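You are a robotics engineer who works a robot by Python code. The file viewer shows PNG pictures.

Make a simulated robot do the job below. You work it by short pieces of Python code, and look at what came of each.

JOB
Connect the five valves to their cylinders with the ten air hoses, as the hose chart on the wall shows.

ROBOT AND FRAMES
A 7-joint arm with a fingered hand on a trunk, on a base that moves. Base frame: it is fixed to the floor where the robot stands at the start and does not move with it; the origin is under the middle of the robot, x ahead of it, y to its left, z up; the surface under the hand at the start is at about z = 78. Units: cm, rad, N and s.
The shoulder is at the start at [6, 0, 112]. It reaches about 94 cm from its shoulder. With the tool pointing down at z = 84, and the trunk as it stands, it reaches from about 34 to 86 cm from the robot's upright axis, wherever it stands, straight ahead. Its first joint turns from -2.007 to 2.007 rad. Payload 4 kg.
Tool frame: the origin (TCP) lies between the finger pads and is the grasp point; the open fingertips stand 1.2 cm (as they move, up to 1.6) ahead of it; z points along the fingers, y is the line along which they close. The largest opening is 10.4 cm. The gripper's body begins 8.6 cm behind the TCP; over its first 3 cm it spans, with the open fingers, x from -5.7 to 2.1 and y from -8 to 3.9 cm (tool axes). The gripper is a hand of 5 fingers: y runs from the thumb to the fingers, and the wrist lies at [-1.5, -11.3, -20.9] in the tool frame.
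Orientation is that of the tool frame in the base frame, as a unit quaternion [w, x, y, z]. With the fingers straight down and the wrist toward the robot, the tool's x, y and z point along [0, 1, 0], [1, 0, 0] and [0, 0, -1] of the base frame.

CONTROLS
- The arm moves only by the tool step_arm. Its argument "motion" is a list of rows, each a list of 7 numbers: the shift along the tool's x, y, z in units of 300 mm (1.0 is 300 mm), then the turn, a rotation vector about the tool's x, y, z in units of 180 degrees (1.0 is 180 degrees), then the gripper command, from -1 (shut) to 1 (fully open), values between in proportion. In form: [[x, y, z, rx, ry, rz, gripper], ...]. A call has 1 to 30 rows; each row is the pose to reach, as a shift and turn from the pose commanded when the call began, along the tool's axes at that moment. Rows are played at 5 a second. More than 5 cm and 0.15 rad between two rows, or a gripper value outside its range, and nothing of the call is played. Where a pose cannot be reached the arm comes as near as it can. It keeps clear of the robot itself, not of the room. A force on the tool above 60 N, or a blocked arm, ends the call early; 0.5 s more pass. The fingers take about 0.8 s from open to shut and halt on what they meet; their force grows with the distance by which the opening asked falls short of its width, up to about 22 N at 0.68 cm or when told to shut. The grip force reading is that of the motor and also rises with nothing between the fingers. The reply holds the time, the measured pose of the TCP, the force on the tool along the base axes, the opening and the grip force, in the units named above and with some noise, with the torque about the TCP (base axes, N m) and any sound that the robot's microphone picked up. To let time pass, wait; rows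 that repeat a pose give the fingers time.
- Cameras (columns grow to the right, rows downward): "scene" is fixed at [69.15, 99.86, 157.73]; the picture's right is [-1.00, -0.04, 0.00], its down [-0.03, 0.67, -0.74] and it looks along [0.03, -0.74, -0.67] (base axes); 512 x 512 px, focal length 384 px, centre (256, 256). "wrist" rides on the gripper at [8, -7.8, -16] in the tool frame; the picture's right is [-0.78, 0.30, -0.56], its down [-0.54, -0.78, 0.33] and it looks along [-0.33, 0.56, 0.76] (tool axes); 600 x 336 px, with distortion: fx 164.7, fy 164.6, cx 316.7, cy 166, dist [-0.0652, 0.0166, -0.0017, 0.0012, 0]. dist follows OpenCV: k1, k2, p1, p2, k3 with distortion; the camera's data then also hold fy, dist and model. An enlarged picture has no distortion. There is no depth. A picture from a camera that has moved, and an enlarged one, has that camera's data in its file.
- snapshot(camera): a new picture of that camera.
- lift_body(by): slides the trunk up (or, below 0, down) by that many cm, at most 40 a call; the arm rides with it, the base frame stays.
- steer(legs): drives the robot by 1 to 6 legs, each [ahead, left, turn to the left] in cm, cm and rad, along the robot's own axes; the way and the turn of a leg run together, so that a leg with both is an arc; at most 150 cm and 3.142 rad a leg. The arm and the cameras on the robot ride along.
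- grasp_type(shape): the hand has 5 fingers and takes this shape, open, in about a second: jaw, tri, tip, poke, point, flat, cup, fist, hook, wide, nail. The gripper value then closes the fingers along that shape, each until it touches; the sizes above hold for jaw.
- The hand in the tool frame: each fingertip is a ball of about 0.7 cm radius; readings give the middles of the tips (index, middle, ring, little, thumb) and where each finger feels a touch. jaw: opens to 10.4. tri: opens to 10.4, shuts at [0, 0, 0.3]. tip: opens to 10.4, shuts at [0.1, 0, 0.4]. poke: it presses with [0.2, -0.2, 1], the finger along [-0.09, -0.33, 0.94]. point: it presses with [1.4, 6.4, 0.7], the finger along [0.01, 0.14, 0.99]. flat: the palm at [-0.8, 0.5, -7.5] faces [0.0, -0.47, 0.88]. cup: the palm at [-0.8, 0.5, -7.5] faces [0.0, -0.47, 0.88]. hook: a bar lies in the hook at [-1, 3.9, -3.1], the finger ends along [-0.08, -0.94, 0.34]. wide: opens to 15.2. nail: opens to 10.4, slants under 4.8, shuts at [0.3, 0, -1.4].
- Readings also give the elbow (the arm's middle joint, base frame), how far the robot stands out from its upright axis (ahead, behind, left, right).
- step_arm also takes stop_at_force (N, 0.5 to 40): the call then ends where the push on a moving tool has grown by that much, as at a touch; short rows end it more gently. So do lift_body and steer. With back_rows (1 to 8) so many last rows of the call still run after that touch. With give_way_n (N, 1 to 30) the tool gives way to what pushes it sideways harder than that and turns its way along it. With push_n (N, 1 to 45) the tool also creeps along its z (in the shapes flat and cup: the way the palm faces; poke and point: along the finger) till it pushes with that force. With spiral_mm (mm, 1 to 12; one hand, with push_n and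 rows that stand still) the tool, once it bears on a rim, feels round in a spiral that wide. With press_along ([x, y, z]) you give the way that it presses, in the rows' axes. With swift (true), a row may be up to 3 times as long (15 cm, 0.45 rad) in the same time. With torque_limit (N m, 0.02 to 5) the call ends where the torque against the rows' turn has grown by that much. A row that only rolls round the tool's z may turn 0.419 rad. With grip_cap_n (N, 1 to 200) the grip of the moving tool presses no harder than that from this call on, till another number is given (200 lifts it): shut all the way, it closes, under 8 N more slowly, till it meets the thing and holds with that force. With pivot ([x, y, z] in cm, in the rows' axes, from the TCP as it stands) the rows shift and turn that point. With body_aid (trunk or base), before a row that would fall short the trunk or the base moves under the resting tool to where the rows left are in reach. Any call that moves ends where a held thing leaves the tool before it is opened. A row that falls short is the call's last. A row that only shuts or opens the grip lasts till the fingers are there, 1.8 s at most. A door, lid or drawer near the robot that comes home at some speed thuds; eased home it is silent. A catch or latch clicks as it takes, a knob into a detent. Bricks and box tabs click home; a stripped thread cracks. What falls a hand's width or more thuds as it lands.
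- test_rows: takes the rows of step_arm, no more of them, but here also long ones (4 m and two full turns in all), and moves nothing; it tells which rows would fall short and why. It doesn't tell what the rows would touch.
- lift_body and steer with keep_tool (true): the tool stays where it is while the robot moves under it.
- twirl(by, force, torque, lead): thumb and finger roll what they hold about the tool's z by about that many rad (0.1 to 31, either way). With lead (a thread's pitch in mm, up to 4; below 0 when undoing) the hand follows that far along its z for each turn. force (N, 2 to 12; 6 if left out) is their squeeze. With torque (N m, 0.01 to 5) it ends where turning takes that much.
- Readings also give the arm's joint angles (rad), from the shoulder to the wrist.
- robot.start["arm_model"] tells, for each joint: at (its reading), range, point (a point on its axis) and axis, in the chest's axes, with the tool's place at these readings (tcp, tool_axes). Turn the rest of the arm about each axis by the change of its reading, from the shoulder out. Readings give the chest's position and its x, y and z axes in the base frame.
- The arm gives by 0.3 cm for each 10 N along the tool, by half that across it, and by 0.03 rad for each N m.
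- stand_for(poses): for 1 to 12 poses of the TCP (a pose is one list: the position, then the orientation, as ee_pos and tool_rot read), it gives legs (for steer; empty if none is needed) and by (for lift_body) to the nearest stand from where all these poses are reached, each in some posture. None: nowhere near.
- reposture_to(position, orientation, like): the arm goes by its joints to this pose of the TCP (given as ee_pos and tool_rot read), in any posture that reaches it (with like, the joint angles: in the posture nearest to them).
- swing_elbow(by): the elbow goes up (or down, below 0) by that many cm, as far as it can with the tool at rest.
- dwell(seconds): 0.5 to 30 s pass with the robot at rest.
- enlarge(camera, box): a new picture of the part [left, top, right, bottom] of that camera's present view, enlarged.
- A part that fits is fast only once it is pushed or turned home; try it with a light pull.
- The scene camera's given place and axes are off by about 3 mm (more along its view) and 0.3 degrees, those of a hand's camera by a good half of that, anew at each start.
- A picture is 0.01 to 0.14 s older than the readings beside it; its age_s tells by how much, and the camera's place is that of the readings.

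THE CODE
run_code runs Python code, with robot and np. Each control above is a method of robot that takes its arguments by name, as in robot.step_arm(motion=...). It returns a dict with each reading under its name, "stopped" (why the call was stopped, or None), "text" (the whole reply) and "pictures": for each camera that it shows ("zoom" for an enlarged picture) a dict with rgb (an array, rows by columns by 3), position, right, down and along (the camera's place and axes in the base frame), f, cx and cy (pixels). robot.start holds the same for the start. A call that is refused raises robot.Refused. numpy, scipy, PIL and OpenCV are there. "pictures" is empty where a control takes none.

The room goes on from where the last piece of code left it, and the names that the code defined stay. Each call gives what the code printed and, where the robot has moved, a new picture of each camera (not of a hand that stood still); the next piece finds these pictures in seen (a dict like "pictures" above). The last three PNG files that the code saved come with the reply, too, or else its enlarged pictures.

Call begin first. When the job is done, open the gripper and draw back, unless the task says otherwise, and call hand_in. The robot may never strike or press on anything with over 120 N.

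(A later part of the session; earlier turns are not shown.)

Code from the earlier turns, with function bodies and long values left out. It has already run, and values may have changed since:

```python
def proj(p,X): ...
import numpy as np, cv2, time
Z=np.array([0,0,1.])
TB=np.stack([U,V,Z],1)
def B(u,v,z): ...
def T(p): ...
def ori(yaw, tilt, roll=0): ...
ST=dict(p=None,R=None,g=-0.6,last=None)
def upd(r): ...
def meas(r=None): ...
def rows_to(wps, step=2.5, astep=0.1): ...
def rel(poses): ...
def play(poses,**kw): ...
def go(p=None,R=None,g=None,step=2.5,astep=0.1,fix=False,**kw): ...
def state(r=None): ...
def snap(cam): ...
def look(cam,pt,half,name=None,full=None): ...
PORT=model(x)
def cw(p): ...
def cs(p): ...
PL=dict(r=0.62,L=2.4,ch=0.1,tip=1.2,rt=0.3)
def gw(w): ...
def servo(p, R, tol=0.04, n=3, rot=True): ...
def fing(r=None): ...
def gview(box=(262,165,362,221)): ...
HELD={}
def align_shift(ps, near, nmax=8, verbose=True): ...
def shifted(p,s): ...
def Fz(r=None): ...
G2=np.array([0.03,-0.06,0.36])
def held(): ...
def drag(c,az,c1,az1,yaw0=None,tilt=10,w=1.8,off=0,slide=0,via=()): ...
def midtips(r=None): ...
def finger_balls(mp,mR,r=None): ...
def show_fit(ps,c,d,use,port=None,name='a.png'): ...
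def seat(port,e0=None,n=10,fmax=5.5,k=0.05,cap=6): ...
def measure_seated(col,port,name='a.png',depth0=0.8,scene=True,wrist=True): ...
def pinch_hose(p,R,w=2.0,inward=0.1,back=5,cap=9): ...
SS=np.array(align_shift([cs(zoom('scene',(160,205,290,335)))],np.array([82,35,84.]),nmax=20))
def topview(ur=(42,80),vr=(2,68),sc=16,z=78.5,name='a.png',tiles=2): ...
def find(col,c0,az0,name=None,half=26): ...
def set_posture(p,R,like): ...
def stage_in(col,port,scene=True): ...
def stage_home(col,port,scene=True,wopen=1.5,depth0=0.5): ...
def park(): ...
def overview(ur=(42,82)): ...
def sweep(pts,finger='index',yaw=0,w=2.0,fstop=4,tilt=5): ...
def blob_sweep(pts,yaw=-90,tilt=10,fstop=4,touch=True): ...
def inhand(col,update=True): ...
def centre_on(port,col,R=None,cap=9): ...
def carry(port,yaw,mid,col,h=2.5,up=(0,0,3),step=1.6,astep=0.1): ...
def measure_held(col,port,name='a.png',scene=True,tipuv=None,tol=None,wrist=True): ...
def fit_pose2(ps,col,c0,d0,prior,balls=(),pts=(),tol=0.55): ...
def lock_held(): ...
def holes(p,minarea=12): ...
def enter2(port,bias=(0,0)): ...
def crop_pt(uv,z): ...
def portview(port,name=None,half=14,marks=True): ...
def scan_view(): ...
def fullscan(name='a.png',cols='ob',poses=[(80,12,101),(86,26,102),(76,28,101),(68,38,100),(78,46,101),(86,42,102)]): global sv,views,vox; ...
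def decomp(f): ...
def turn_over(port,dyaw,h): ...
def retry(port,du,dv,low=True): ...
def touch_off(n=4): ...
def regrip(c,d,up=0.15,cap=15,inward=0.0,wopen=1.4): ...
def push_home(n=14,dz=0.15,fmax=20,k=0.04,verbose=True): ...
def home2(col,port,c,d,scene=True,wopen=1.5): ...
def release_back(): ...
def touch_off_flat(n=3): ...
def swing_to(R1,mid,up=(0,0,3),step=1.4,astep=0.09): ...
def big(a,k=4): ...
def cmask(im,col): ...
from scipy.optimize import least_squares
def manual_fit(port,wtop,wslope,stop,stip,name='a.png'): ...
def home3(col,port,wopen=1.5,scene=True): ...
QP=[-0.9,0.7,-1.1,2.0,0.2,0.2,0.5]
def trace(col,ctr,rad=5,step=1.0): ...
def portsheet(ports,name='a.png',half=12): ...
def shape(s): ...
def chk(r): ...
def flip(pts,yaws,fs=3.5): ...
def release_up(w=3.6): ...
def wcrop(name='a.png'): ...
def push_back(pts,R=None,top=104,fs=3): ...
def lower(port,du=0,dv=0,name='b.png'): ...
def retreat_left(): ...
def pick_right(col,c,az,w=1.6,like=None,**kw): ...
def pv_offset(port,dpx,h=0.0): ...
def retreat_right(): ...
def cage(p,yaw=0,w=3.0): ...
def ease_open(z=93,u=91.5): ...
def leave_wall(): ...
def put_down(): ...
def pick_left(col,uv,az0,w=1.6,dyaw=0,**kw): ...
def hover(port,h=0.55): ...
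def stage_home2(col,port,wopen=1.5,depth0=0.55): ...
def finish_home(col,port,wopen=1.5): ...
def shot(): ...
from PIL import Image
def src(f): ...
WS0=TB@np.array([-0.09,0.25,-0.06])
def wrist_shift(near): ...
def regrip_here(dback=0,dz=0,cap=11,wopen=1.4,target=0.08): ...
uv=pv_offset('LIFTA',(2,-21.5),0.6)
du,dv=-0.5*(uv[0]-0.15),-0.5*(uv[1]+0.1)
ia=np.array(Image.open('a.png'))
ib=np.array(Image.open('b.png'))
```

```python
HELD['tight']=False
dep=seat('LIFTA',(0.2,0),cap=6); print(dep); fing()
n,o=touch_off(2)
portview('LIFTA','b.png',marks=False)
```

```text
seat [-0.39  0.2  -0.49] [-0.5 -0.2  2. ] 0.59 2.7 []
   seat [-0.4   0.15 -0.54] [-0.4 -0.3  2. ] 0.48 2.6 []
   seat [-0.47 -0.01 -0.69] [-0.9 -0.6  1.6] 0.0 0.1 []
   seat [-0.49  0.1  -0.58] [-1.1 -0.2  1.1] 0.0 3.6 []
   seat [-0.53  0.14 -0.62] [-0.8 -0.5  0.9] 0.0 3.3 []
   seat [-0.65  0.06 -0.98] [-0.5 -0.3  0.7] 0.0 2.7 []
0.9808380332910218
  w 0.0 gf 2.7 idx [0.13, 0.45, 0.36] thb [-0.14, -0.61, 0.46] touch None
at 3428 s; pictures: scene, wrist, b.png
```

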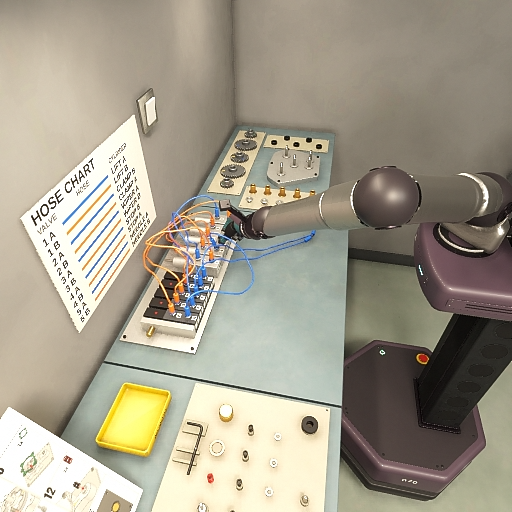

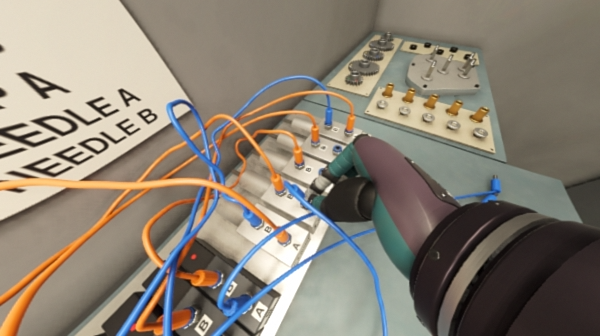

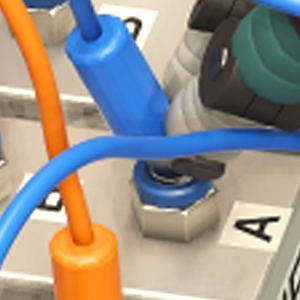

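```python
src(measure_seated); src(servo)
state()
wcrop('a.png')
Image.fromarray(look('scene',PORT['LIFTA']+[0,0,1.5],18)['rgb']).save('b.png')
```

```text
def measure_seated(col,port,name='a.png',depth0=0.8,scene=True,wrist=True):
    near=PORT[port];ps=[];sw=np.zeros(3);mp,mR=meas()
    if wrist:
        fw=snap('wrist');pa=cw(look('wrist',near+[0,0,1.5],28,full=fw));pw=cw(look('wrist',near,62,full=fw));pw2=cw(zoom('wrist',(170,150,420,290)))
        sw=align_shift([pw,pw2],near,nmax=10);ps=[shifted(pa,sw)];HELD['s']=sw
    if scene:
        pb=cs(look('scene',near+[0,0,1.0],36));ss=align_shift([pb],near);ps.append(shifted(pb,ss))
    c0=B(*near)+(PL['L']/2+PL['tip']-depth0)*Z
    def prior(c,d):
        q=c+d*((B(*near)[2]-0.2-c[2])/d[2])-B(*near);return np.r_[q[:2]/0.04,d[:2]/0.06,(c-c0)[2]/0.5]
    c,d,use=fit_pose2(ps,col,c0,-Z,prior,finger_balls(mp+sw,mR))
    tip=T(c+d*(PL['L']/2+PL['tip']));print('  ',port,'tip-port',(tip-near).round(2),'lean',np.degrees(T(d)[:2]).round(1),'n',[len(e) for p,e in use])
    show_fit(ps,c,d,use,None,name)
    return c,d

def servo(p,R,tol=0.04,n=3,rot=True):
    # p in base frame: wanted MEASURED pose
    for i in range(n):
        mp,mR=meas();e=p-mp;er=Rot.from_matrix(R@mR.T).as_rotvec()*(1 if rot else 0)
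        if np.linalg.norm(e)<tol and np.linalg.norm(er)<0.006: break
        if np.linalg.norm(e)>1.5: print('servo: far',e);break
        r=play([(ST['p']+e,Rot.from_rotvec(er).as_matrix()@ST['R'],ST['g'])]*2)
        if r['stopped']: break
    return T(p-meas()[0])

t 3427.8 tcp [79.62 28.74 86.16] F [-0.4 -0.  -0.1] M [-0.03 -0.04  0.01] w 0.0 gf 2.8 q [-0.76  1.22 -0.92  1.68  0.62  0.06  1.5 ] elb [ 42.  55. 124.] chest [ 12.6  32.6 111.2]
at 3428 s; pictures: a.png, b.png
```

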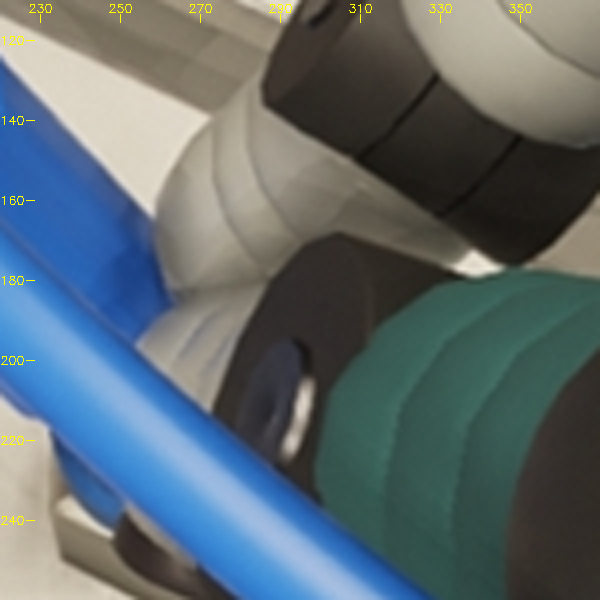

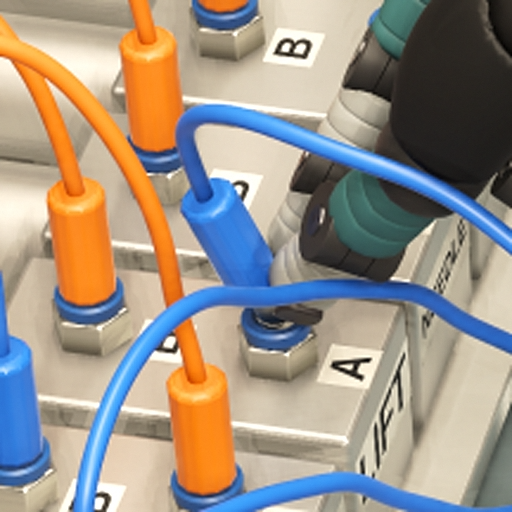

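```python
play([(ST['p'],ST['R'],gw(1.7))]*3)
def measure_lean(col,port,lean0,name='a.png',depth0=0.3):
    near=PORT[port]; mp,mR=meas(); sw=WS0.copy()
    fw=snap('wrist'); pa=cw(look('wrist',near+[0.7,0,1.5],28,full=fw)); ps=[shifted(pa,sw)]; HELD['s']=sw
    pb=cs(look('scene',near+[0.5,0,1.0],36)); ss=align_shift([pb],near); ps.append(shifted(pb,ss))
    up=TB@np.array([np.sin(np.radians(lean0[0])),np.sin(np.radians(lean0[1])),0]); up[2]=np.sqrt(1-up@up); d0=-up
    c0=B(*near)+(PL['L']/2+PL['tip']-depth0)*up
    def prior(c,d):
        q=c+d*((B(*near)[2]-0.1-c[2])/d[2])-B(*near); return np.r_[q[:2]/0.08,(d-d0)[:2]/0.15,(c-c0)@up/0.3]
    c,d,use=fit_pose2(ps,col,c0,d0,prior,finger_balls(mp+sw,mR))
    tip=T(c+d*(PL['L']/2+PL['tip'])); print('  ',port,'tip-port',(tip-near).round(2),'d',np.degrees(np.arcsin(T(d)[:2])).round(1),'c',T(c).round(2),'n',[len(e) for p,e in use])
    show_fit(ps,c,d,use,None,name)
    return c,d
cL,dL=measure_lean('b','LIFTA',(24,0))
Image.fromarray(look('scene',PORT['LIFTA']+[0,0,1.5],18)['rgb']).save('b.png')
```

```text
align 0 [0. 0. 0.] res None
   LIFTA tip-port [-0.08  0.09  0.02] d [ -4.6 -14.9] c [80.76 29.78 86.57] n [212, 130]
at 3429 s; pictures: scene, wrist, a.png, b.png
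```

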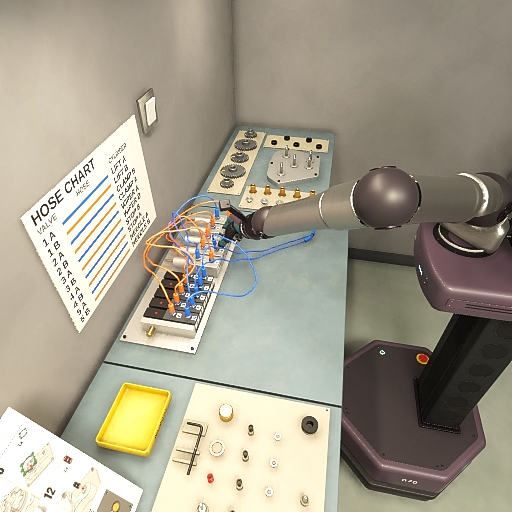

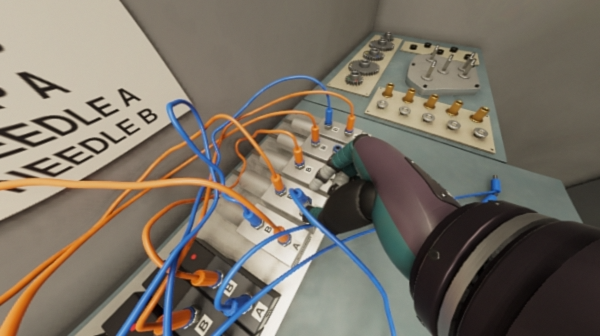

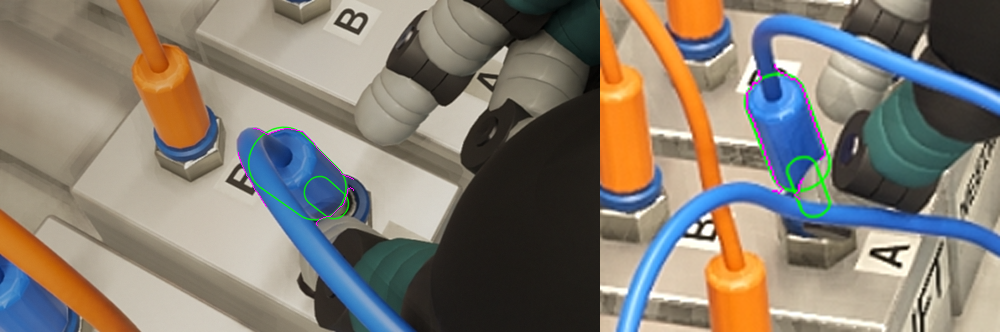

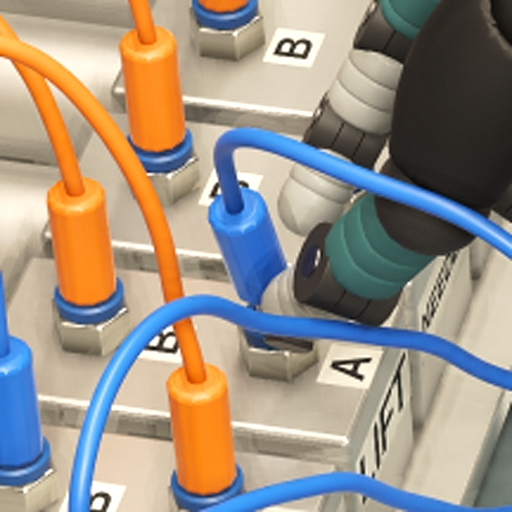

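```python
play([(ST['p'],ST['R'],gw(2.2))]*3)
cL2,dL2=measure_lean('b','LIFTA',(6,12),name='c.png')
tc=T(cL2)+np.array([0.03,-0.15,-0.1]); print(tc)
mp,mR=meas(); t=B(*tc)-HELD['s']-mR@G2
r=play(rows_to([(ST['p']+t-mp,ST['R'],gw(2.2))],0.25),stop_at_force=2.5)
print(servo(t,mR,tol=0.07,n=2,rot=False))
i0=gview()['rgb'][60:300,150:410]; j0=look('scene',PORT['LIFTA']+[0,0,1.5],18)['rgb']
Image.fromarray(gview()['rgb']).save('a.png'); Image.fromarray(j0).save('b.png')
```

```text
align 0 [0. 0. 0.] res None
   LIFTA tip-port [-0.01  0.05  0.08] d [ -2.8 -16.9] c [80.74 29.83 86.6 ] n [165, 136]
[80.772 29.68  86.505]
[ 0.28  -0.074  0.117]
at 3434 s; pictures: scene, wrist, c.png, a.png, b.png
```

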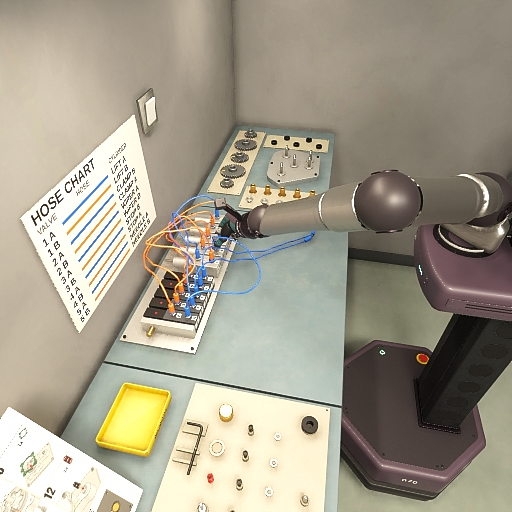

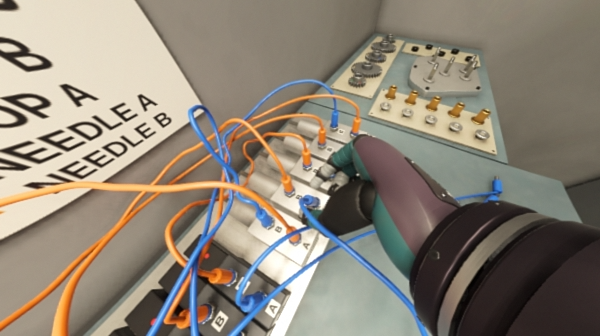

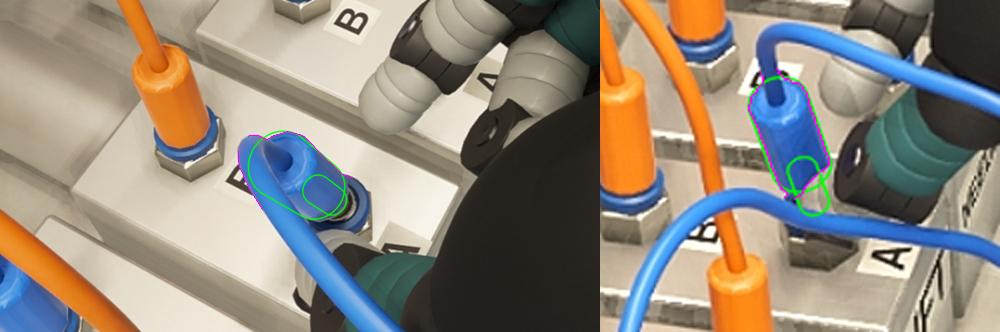

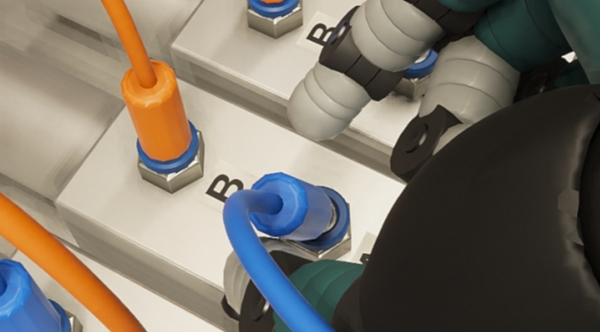

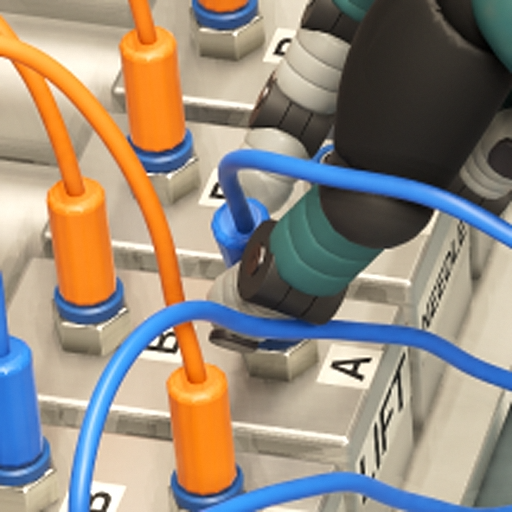

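```python
play([(ST['p'],ST['R'],-1)]*1,grip_cap_n=3); fing()
n,o=touch_off(2)
mp,mR=meas(); print('mid',T(mp+HELD['s']+mR@midtips())-PORT['LIFTA'])
Image.fromarray(gview()['rgb']).save('a.png'); Image.fromarray(look('scene',PORT['LIFTA']+[0,0,1.5],18)['rgb']).save('b.png')
```

```text
w 0.5 gf 3.0 idx [0.15, 1.13, 0.47] thb [-0.03, -1.19, 0.28] touch [[0.01, 0.63, 0.51], None, None, None, [0.0, -0.59, 0.17]]
  touch normals [-0.2  -0.11] gf 2.6 w 0.5
mid [-0.09   0.673  2.268]
at 3437 s; pictures: scene, wrist, a.png, b.png
```

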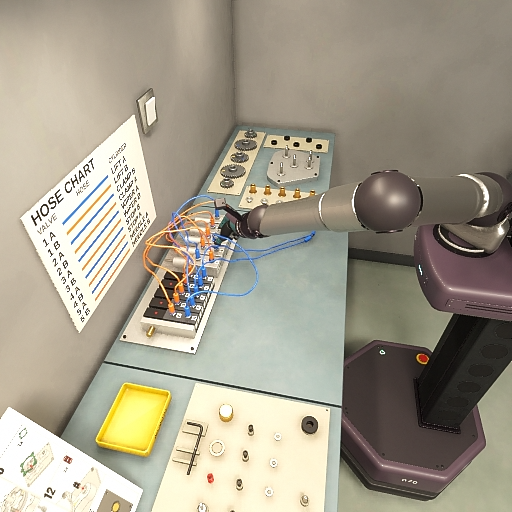

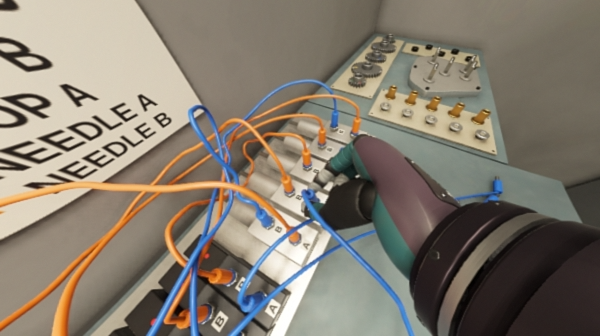

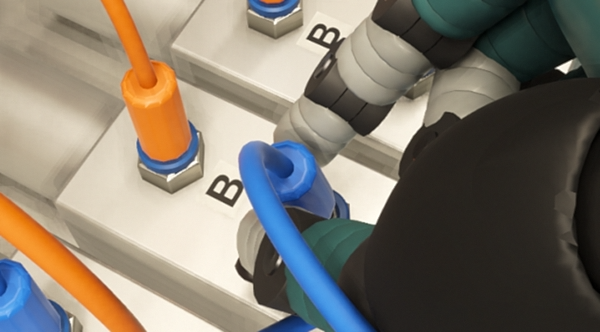

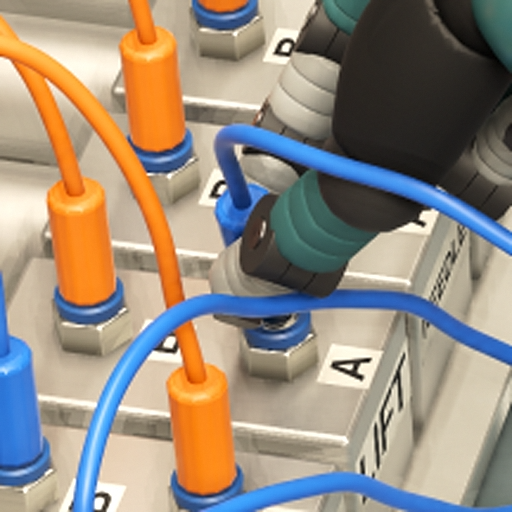

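```python
p0=ST['p'].copy()
r=play([(p0+TB@np.array([0.25,-0.62,0.0])*s,ST['R'],-1) for s in (0.25,0.5,0.75,1,1,1)],grip_cap_n=4); fing(); print(Fz().round(1))
mp,mR=meas(); print('mid',T(mp+HELD['s']+mR@midtips())-PORT['LIFTA'])
Image.fromarray(gview()['rgb']).save('a.png'); Image.fromarray(look('scene',PORT['LIFTA']+[0,0,1.5],18)['rgb']).save('b.png')
```

```text
w 0.34 gf 4.5 idx [0.15, 1.13, 0.47] thb [0.07, -1.17, 0.26] touch [[-0.01, 0.59, 0.5], None, None, None, [0.08, -0.56, 0.29]]
[-0.7  0.5 -0.1]
mid [0.367 0.12  2.495]
at 3438 s; pictures: scene, wrist, a.png, b.png
```

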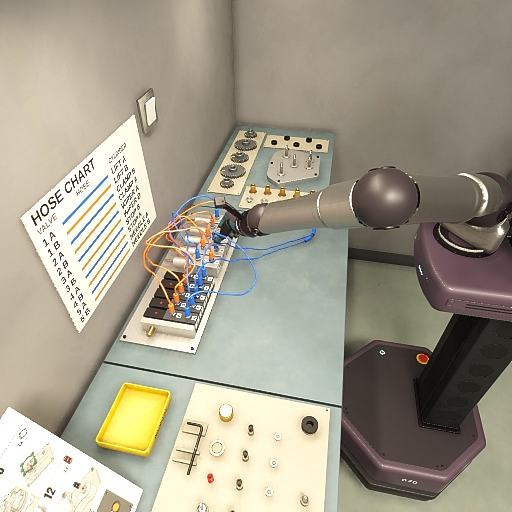

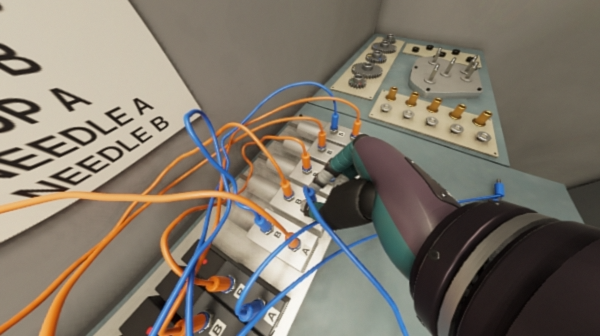

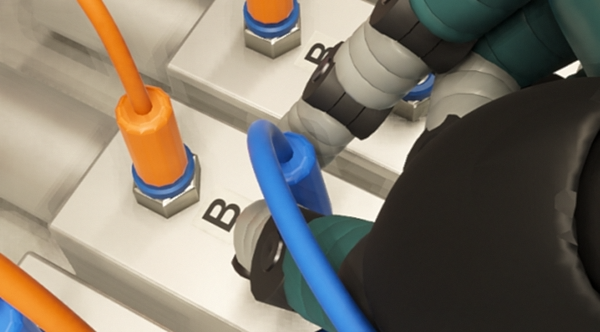

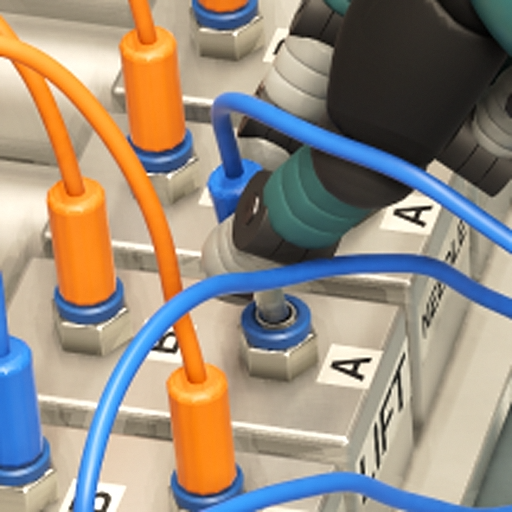

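```python
ims=[]
for dd in ([-0.12,0,-0.2],[-0.12,0,-0.13],[-0.08,0,-0.13]):
    r=play([(ST['p']+TB@np.array(dd),ST['R'],-1)]*3); fing(); mp,mR=meas()
    print('mid',(T(mp+HELD['s']+mR@midtips())-PORT['LIFTA']).round(2),Fz().round(1))
    ims.append(look('scene',PORT['LIFTA']+[0,0,1.5],18)['rgb'][100:400,150:400])
    if Fz()[2]>4.5 or not held(): break
Image.fromarray(big(np.hstack(ims),2)).save('b.png'); Image.fromarray(gview()['rgb']).save('a.png')
```

```text
w 0.34 gf 3.8 idx [0.15, 1.13, 0.47] thb [0.07, -1.17, 0.26] touch [[-0.04, 0.66, 0.41], None, None, None, [0.07, -0.55, 0.34]]
mid [0.47 0.17 2.34] [0.3 0.6 1.8]
  w 0.34 gf 4.2 idx [0.15, 1.13, 0.47] thb [0.07, -1.17, 0.26] touch [[0.02, 0.59, 0.52], None, None, None, [0.09, -0.59, 0.34]]
mid [0.27 0.13 2.28] [0.  1.1 3.2]
  w 0.34 gf 4.3 idx [0.15, 1.13, 0.47] thb [0.07, -1.17, 0.26] touch [[-0.01, 0.64, 0.43], None, None, None, [0.06, -0.56, 0.28]]
mid [0.22 0.18 2.2 ] [0.5 0.5 4. ]
at 3440 s; pictures: scene, wrist, b.png, a.png
```

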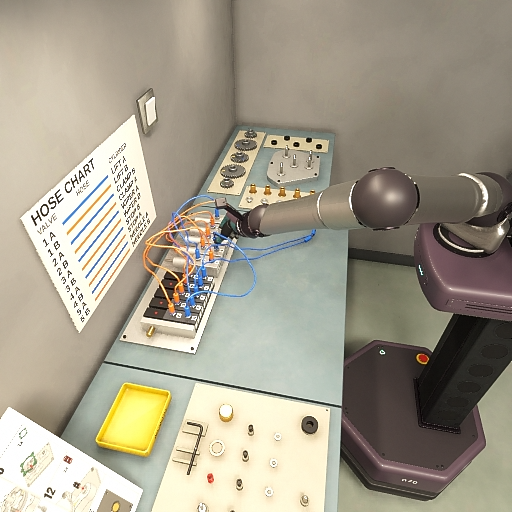

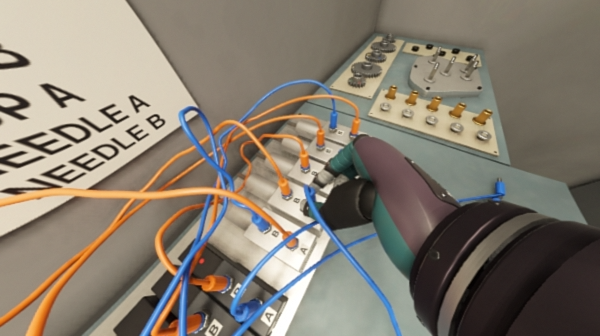

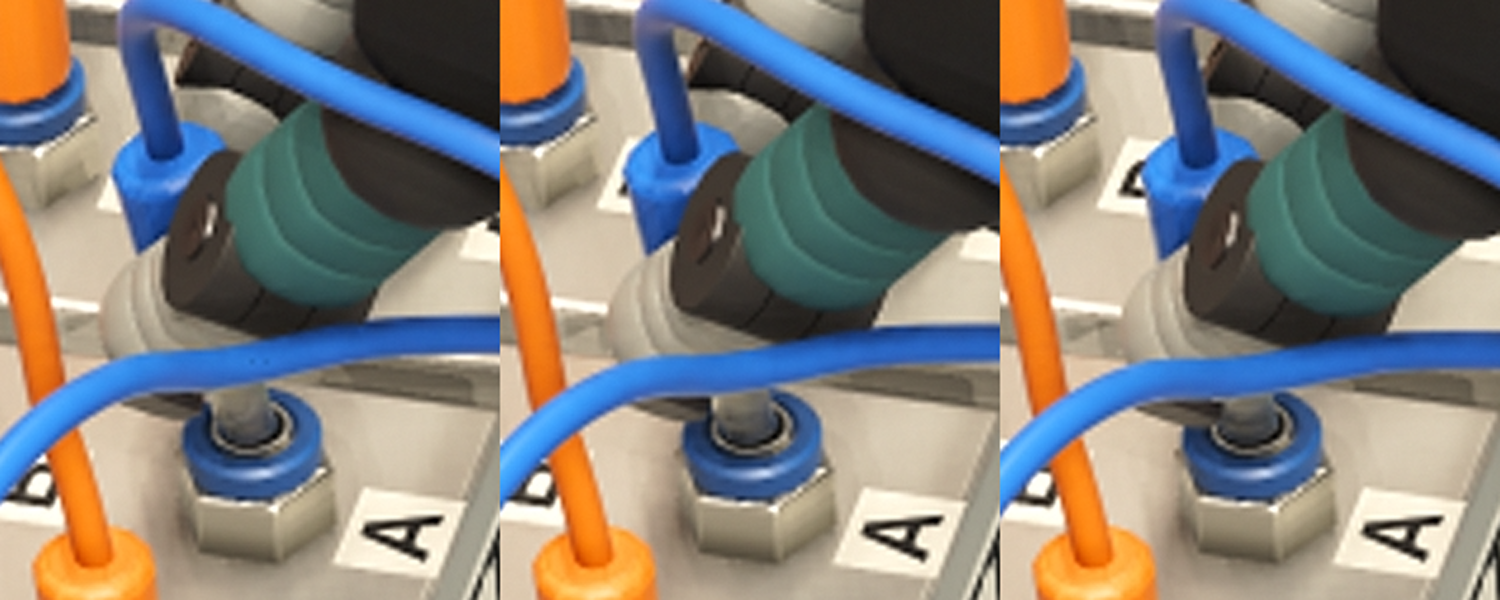

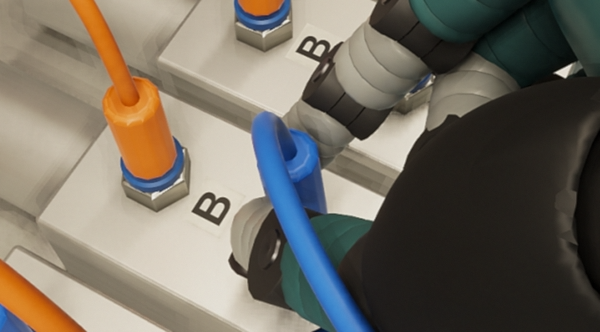

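```python
pw=cw(gview()); pb=shifted(cs(look('scene',PORT['LIFTA']+[0,0,1.5],18)),SS)
topB=B(*(PORT['LIFTB']+[0,0,2.6]))
print('wrist LIFTB top',proj(pw,np.array([topB])),'shifted',proj(shifted(pw,WS0),np.array([topB])),'obs (131,100)')
print('wrist LIFTB port',proj(shifted(pw,WS0),np.array([B(*PORT['LIFTB'])])),'NEEDLEB',proj(shifted(pw,WS0),np.array([B(*PORT['NEEDLEB'])])))
print('scene LIFTB top',proj(pb,np.array([topB])),'obs (77,193)','port',proj(pb,np.array([B(*PORT['LIFTA'])])))
pws=shifted(pw,WS0)
dw=np.array([131,100])-proj(pws,np.array([topB]))[0]; ds=np.array([276,312.5])-proj(pb,np.array([B(*PORT['LIFTA'])]))[0]
f=lambda x: np.r_[proj(pws,x[None])[0]+dw-np.array([290,151]),proj(pb,x[None])[0]+ds-np.array([250,178.5])]
s=least_squares(f,B(*(PORT['LIFTA']+[0,0,3.6]))); print('top-port',(T(s.x)-PORT['LIFTA']).round(2),s.fun.round(1))
```

```text
wrist LIFTB top [[117.07  109.645]] shifted [[119.922  96.931]] obs (131,100)
wrist LIFTB port [[141.654 155.484]] NEEDLEB [[253.612  -2.632]]
scene LIFTB top [[ 75.197 192.029]] obs (77,193) port [[274.619 314.514]]
top-port [ 0.31 -0.15  3.38] [-1.  -0.4  1.1  0.2]
at 3440 s; pictures: 4731_zoom.png, 4733_zoom.png
```

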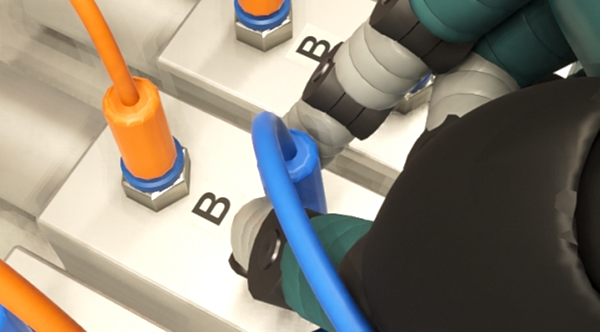

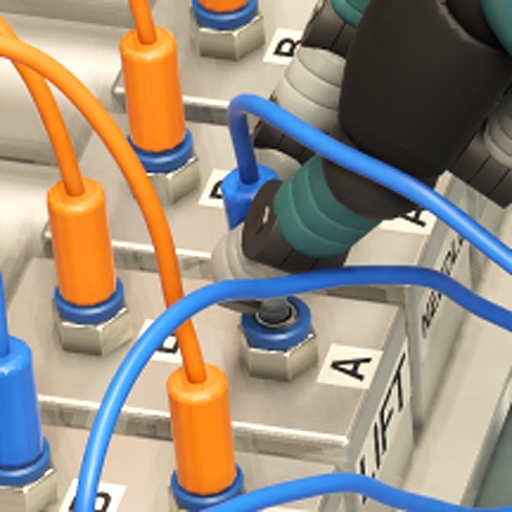

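```python
r=play([(ST['p']+TB@np.array([-0.2,0.1,0]),ST['R'],-1)]*3,grip_cap_n=7); fing(); print(Fz().round(1))
log=push_home(n=4,fmax=6.5,dz=0.13); fing()
n,o=touch_off(2)
Image.fromarray(gview()['rgb']).save('a.png'); Image.fromarray(look('scene',PORT['LIFTA']+[0,0,1.5],18)['rgb']).save('b.png')
```

```text
w 0.44 gf 7.6 idx [0.04, 0.98, 0.53] thb [0.07, -1.14, 0.22] touch [[0.01, 0.58, 0.37], None, None, None, [0.08, -0.56, 0.29]]
[ 0.8 -0.4  3.3]
   [80.42 28.91 86.45] tips [80.67 29.03 86.18] F [ 1.1 -0.4  4.1] 0.44 6.9 []
   [80.48 28.87 86.44] tips [80.73 28.99 86.17] F [ 0.5 -1.   2.8] 0.44 7.1 []
   [80.65 28.75 86.25] tips [80.9  28.88 85.98] F [0.8 0.2 4. ] 0.44 7.4 []
   [80.6  28.75 86.22] tips [80.89 28.87 86.  ] F [0.  0.4 6.3] 0.44 6.6 []
  w 0.44 gf 6.6 idx [0.04, 0.98, 0.53] thb [0.19, -1.1, 0.18] touch [[0.04, 0.6, 0.38], None, None, None, [0.11, -0.68, 0.37]]
  touch normals [-0.31 -0.09] gf 7.2 w 0.44
at 3445 s; pictures: scene, wrist, a.png, b.png
```

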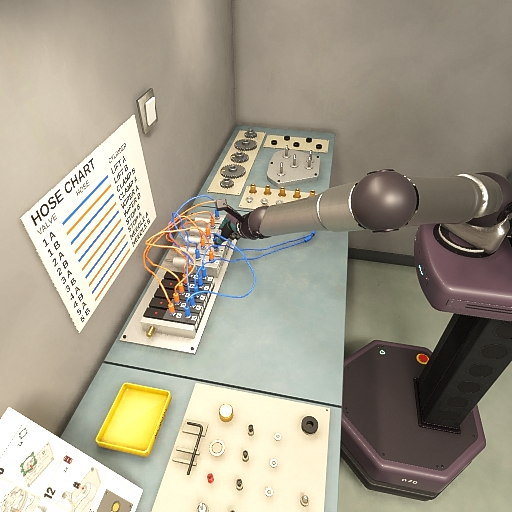

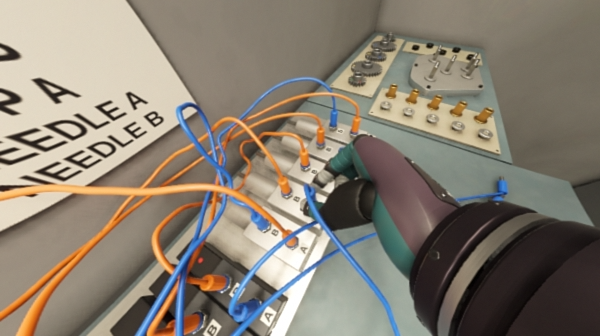

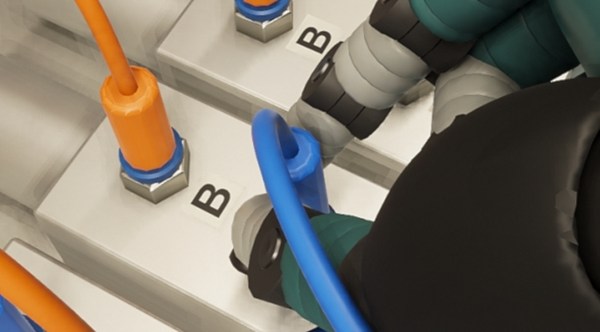

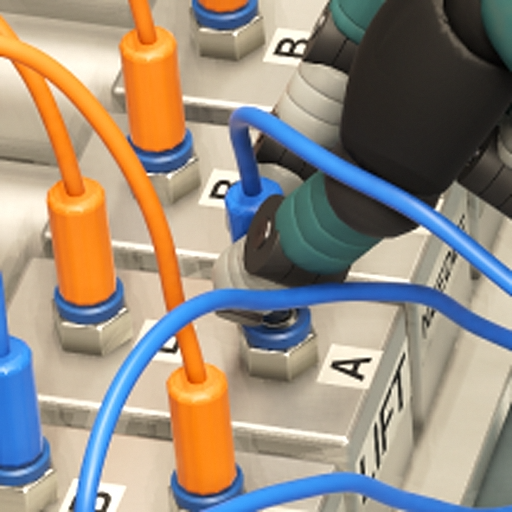

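```python
play([(ST['p']+min(0.05*max(Fz()[2],0),0.3)*Z,ST['R'],-1)]*2,grip_cap_n=4)
ok=regrip_here(0.25,0.2,cap=11,wopen=1.4); print(ok)
if ok:
    ok=finish_home('b','LIFTA',1.4); print(ok)
state()
```

```text
touch normals [-0.12  0.21] gf 4.0 w 0.27
  w 0.21 gf 10.9 idx [0.16, 1.08, 0.51] thb [-0.01, -0.98, 0.4] touch [[0.13, 0.54, 0.5], None, None, None, [0.11, -0.48, 0.42]]
True
   [80.17 28.81 86.46] tips [80.5  28.86 86.13] F [-0.3  0.7  3. ] 0.21 11.2 []
   [80.27 28.88 86.25] tips [80.6  28.93 85.92] F [-0.6  0.   4.5] 0.21 11.0 []
   [80.23 28.84 86.27] tips [80.6  28.92 85.98] F [-0.8  0.3  6.4] 0.21 11.0 []
   [80.22 28.9  86.22] tips [80.59 28.98 85.93] F [-0.3 -0.2  7.8] 0.21 10.8 []
   [80.27 28.77 86.07] tips [80.56 28.82 85.82] F [-1.5  0.5 10. ] 0.21 11.1 []
   [80.33 28.81 85.92] tips [80.63 28.86 85.67] F [-1.6 -0.2 11.7] 0.21 11.4 []
   [80.2  28.92 85.94] tips [80.55 29.   85.74] F [-1.5 -0.4 11.8] 0.21 11.2 []
   [80.07 28.76 85.78] tips [80.41 28.84 85.58] F [-0.2 -0.4 10.1] 0.21 10.7 ['heard: snap']
   [80.04 28.75 85.51] tips [80.38 28.82 85.31] F [-0.2  0.3  9. ] 0.21 11.0 []
  tug LIFTA True [ 0.6  1.3 -4.5] rise 0.2 []
RESULT LIFTA snap True tug True
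True
t 3468.4 tcp [78.36 28.34 86.95] F [-0.   0.7 -0.3] M [0.01 0.03 0.  ] w 1.72 gf 0.0 q [-0.76  1.17 -0.91  1.74  0.62  0.03  1.47] elb [ 42.  55. 125.] chest [ 12.7  32.5 111.3]
at 3468 s; pictures: scene, wrist, c.png
```

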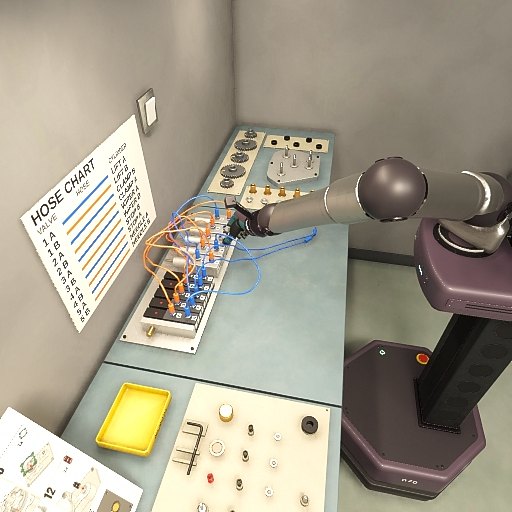

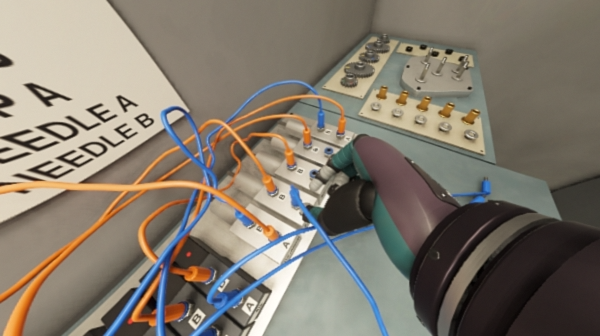

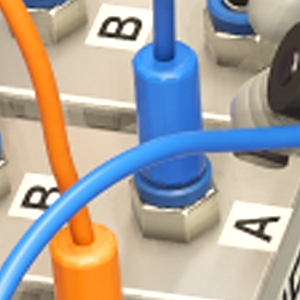

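```python
chk(go(T(ST['p'])+(-1.5,-2.5,2),step=0.8,stop_at_force=2.5))
chk(go(T(ST['p'])+(-3,-4,4),step=1.2,stop_at_force=2.5))
chk(go(T(ST['p'])+(-3,-2,9),step=1.5,stop_at_force=3))
chk(go((64,4,106),ori(-40,20),step=3.5)); upd(robot.dwell(seconds=0.5)); state()
overview(); topview(ur=(46,74),vr=(2,32),sc=32,name='c.png')
```

```text
t 3481.6 tcp [ 63.8    4.01 105.92] F [ 0.2 -0.2  0.2] M [-0.01 -0.02  0.  ] w 1.73 gf 0.0 q [1.3  0.44 0.71 1.79 0.07 0.34 0.02] elb [ 22.  18. 143.] chest [ 12.7  32.3 111.2]
at 3482 s; pictures: scene, wrist, a.png, b.png, c.png
```

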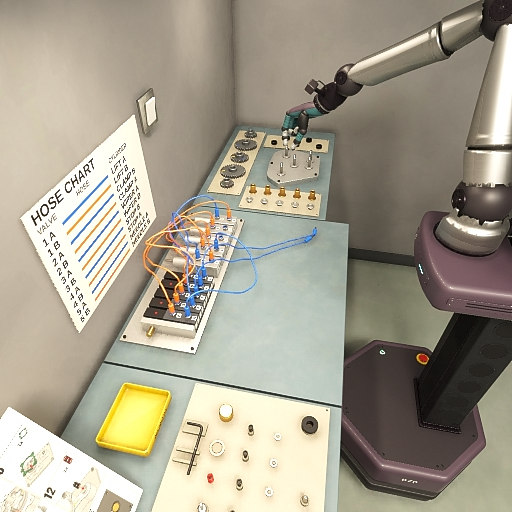

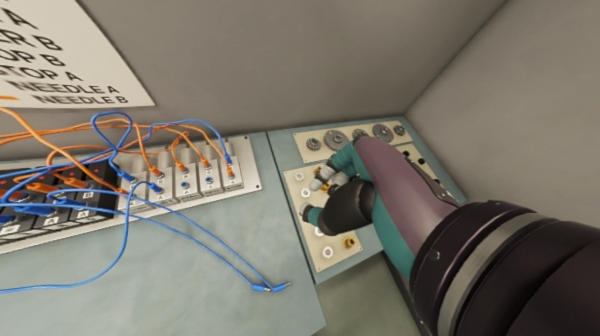

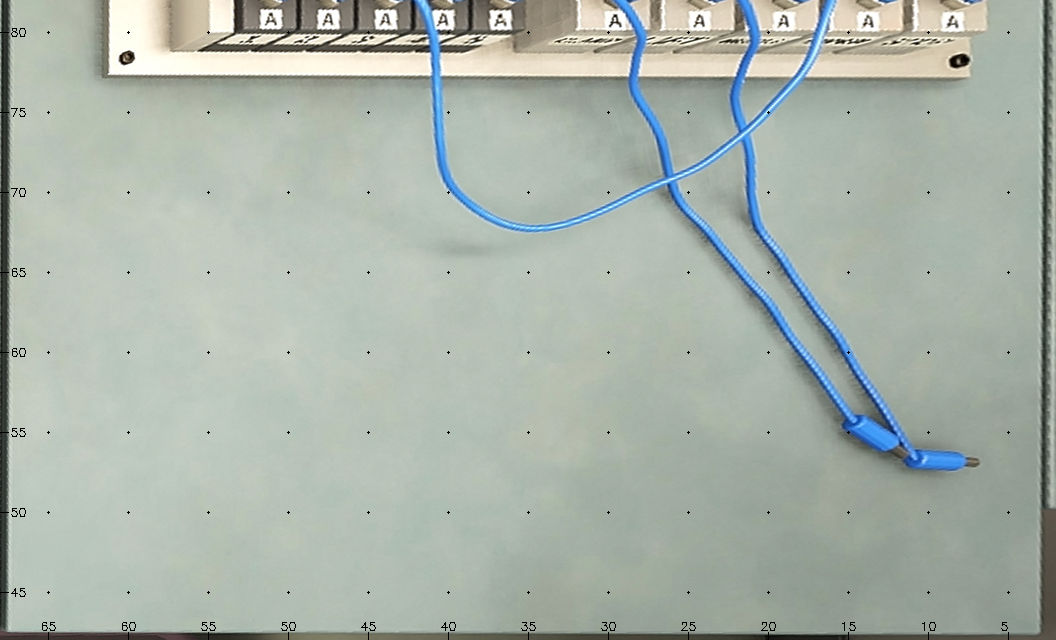

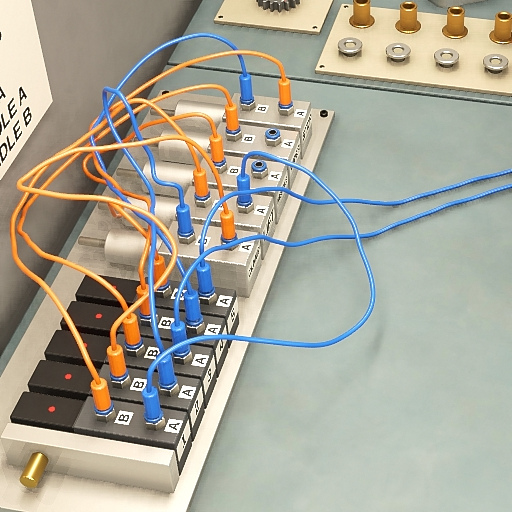

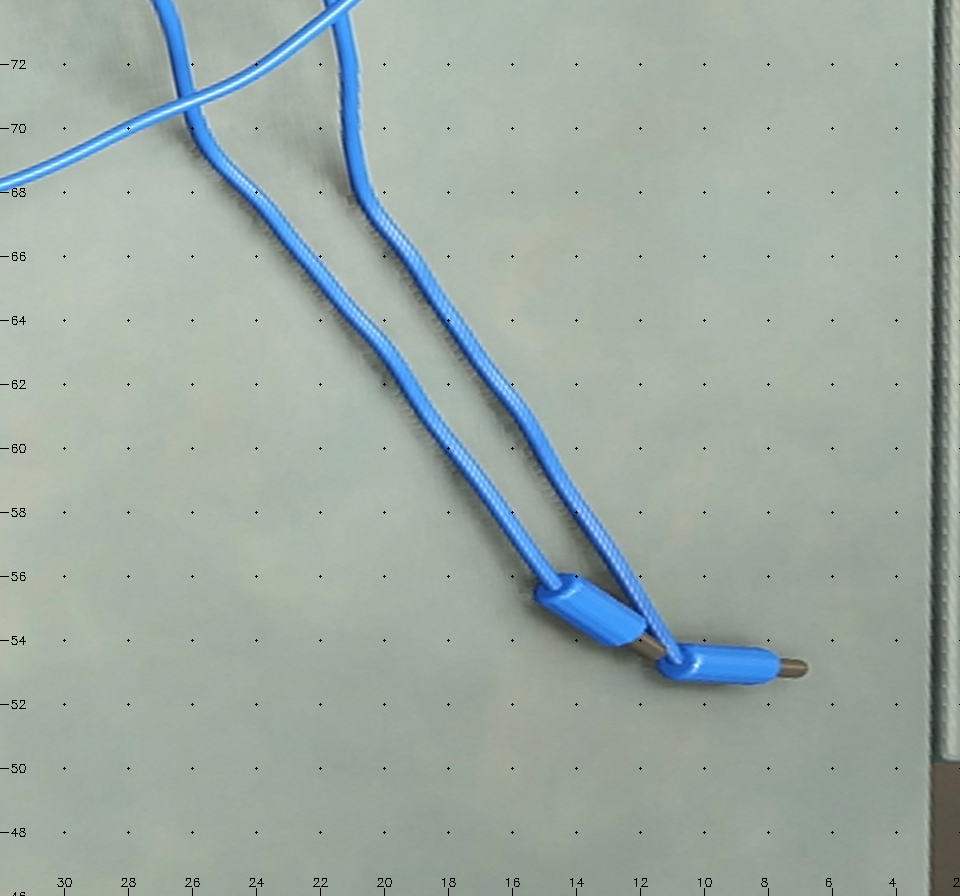

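```python
c5,az5=find('b',(53.2,9.4),-92,name='c.png')
set_posture((62,10,108),ori(-30,15),QP)
chk(go((54,9.5,92),ori(-2,10,2),step=3))
poses=[(B(53.2,9.2,79),ori(-2,10,2),0),(B(56.5,7.3,79),ori(-42,10,2),0)]
t=robot.test_rows(motion=rel(poses))['text']; print(t)
if 'every row' in t:
    drag(c5+np.array([0,-0.2,0]),az5,(56.5,7.3),-130,yaw0=az5+90,via=[((54.4,7.6),-138)])
    chk(go((60,8,100),ori(-30,15),step=3)); chk(go((64,4,106),ori(-40,20),step=3.5)); upd(robot.dwell(seconds=1))
    topview(ur=(46,74),vr=(2,32),sc=32,name='a.png')
```

```text
plug [53.23  9.65 78.6 ] az -93.2 el 0 res 1.0
every row is in reach
fingertips at the last pose, as now bent (base frame): [[57.9, -2.8, 78.6], [55.5, -2.6, 83.5], [54.0, -3.5, 84.0], [53.0, -4.2, 84.5], [56.0, -0.4, 78.8]]
STOPPED: stopped in row 11: the force on the tool changed by as much as was asked; the commanded pose now lies on the row's line, as far along as the tool got
[78.87, 79.0] [-0.4 -0.   0.7]
  w 0.66 gf 2.9 idx [0.08, 0.98, 0.42] thb [0.03, -1.09, 0.35] touch [[0.15, 0.51, 0.46], None, None, None, [0.01, -0.55, 0.55]]
[78.9, 79.04] [ 0.1 -0.2 -0.4]
  w 0.65 gf 3.0 idx [0.08, 0.98, 0.42] thb [0.03, -1.09, 0.35] touch [[0.14, 0.48, 0.46], None, None, None, [-0.02, -0.51, 0.48]]
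at 3506 s; pictures: scene, wrist, c.png, a.png
```

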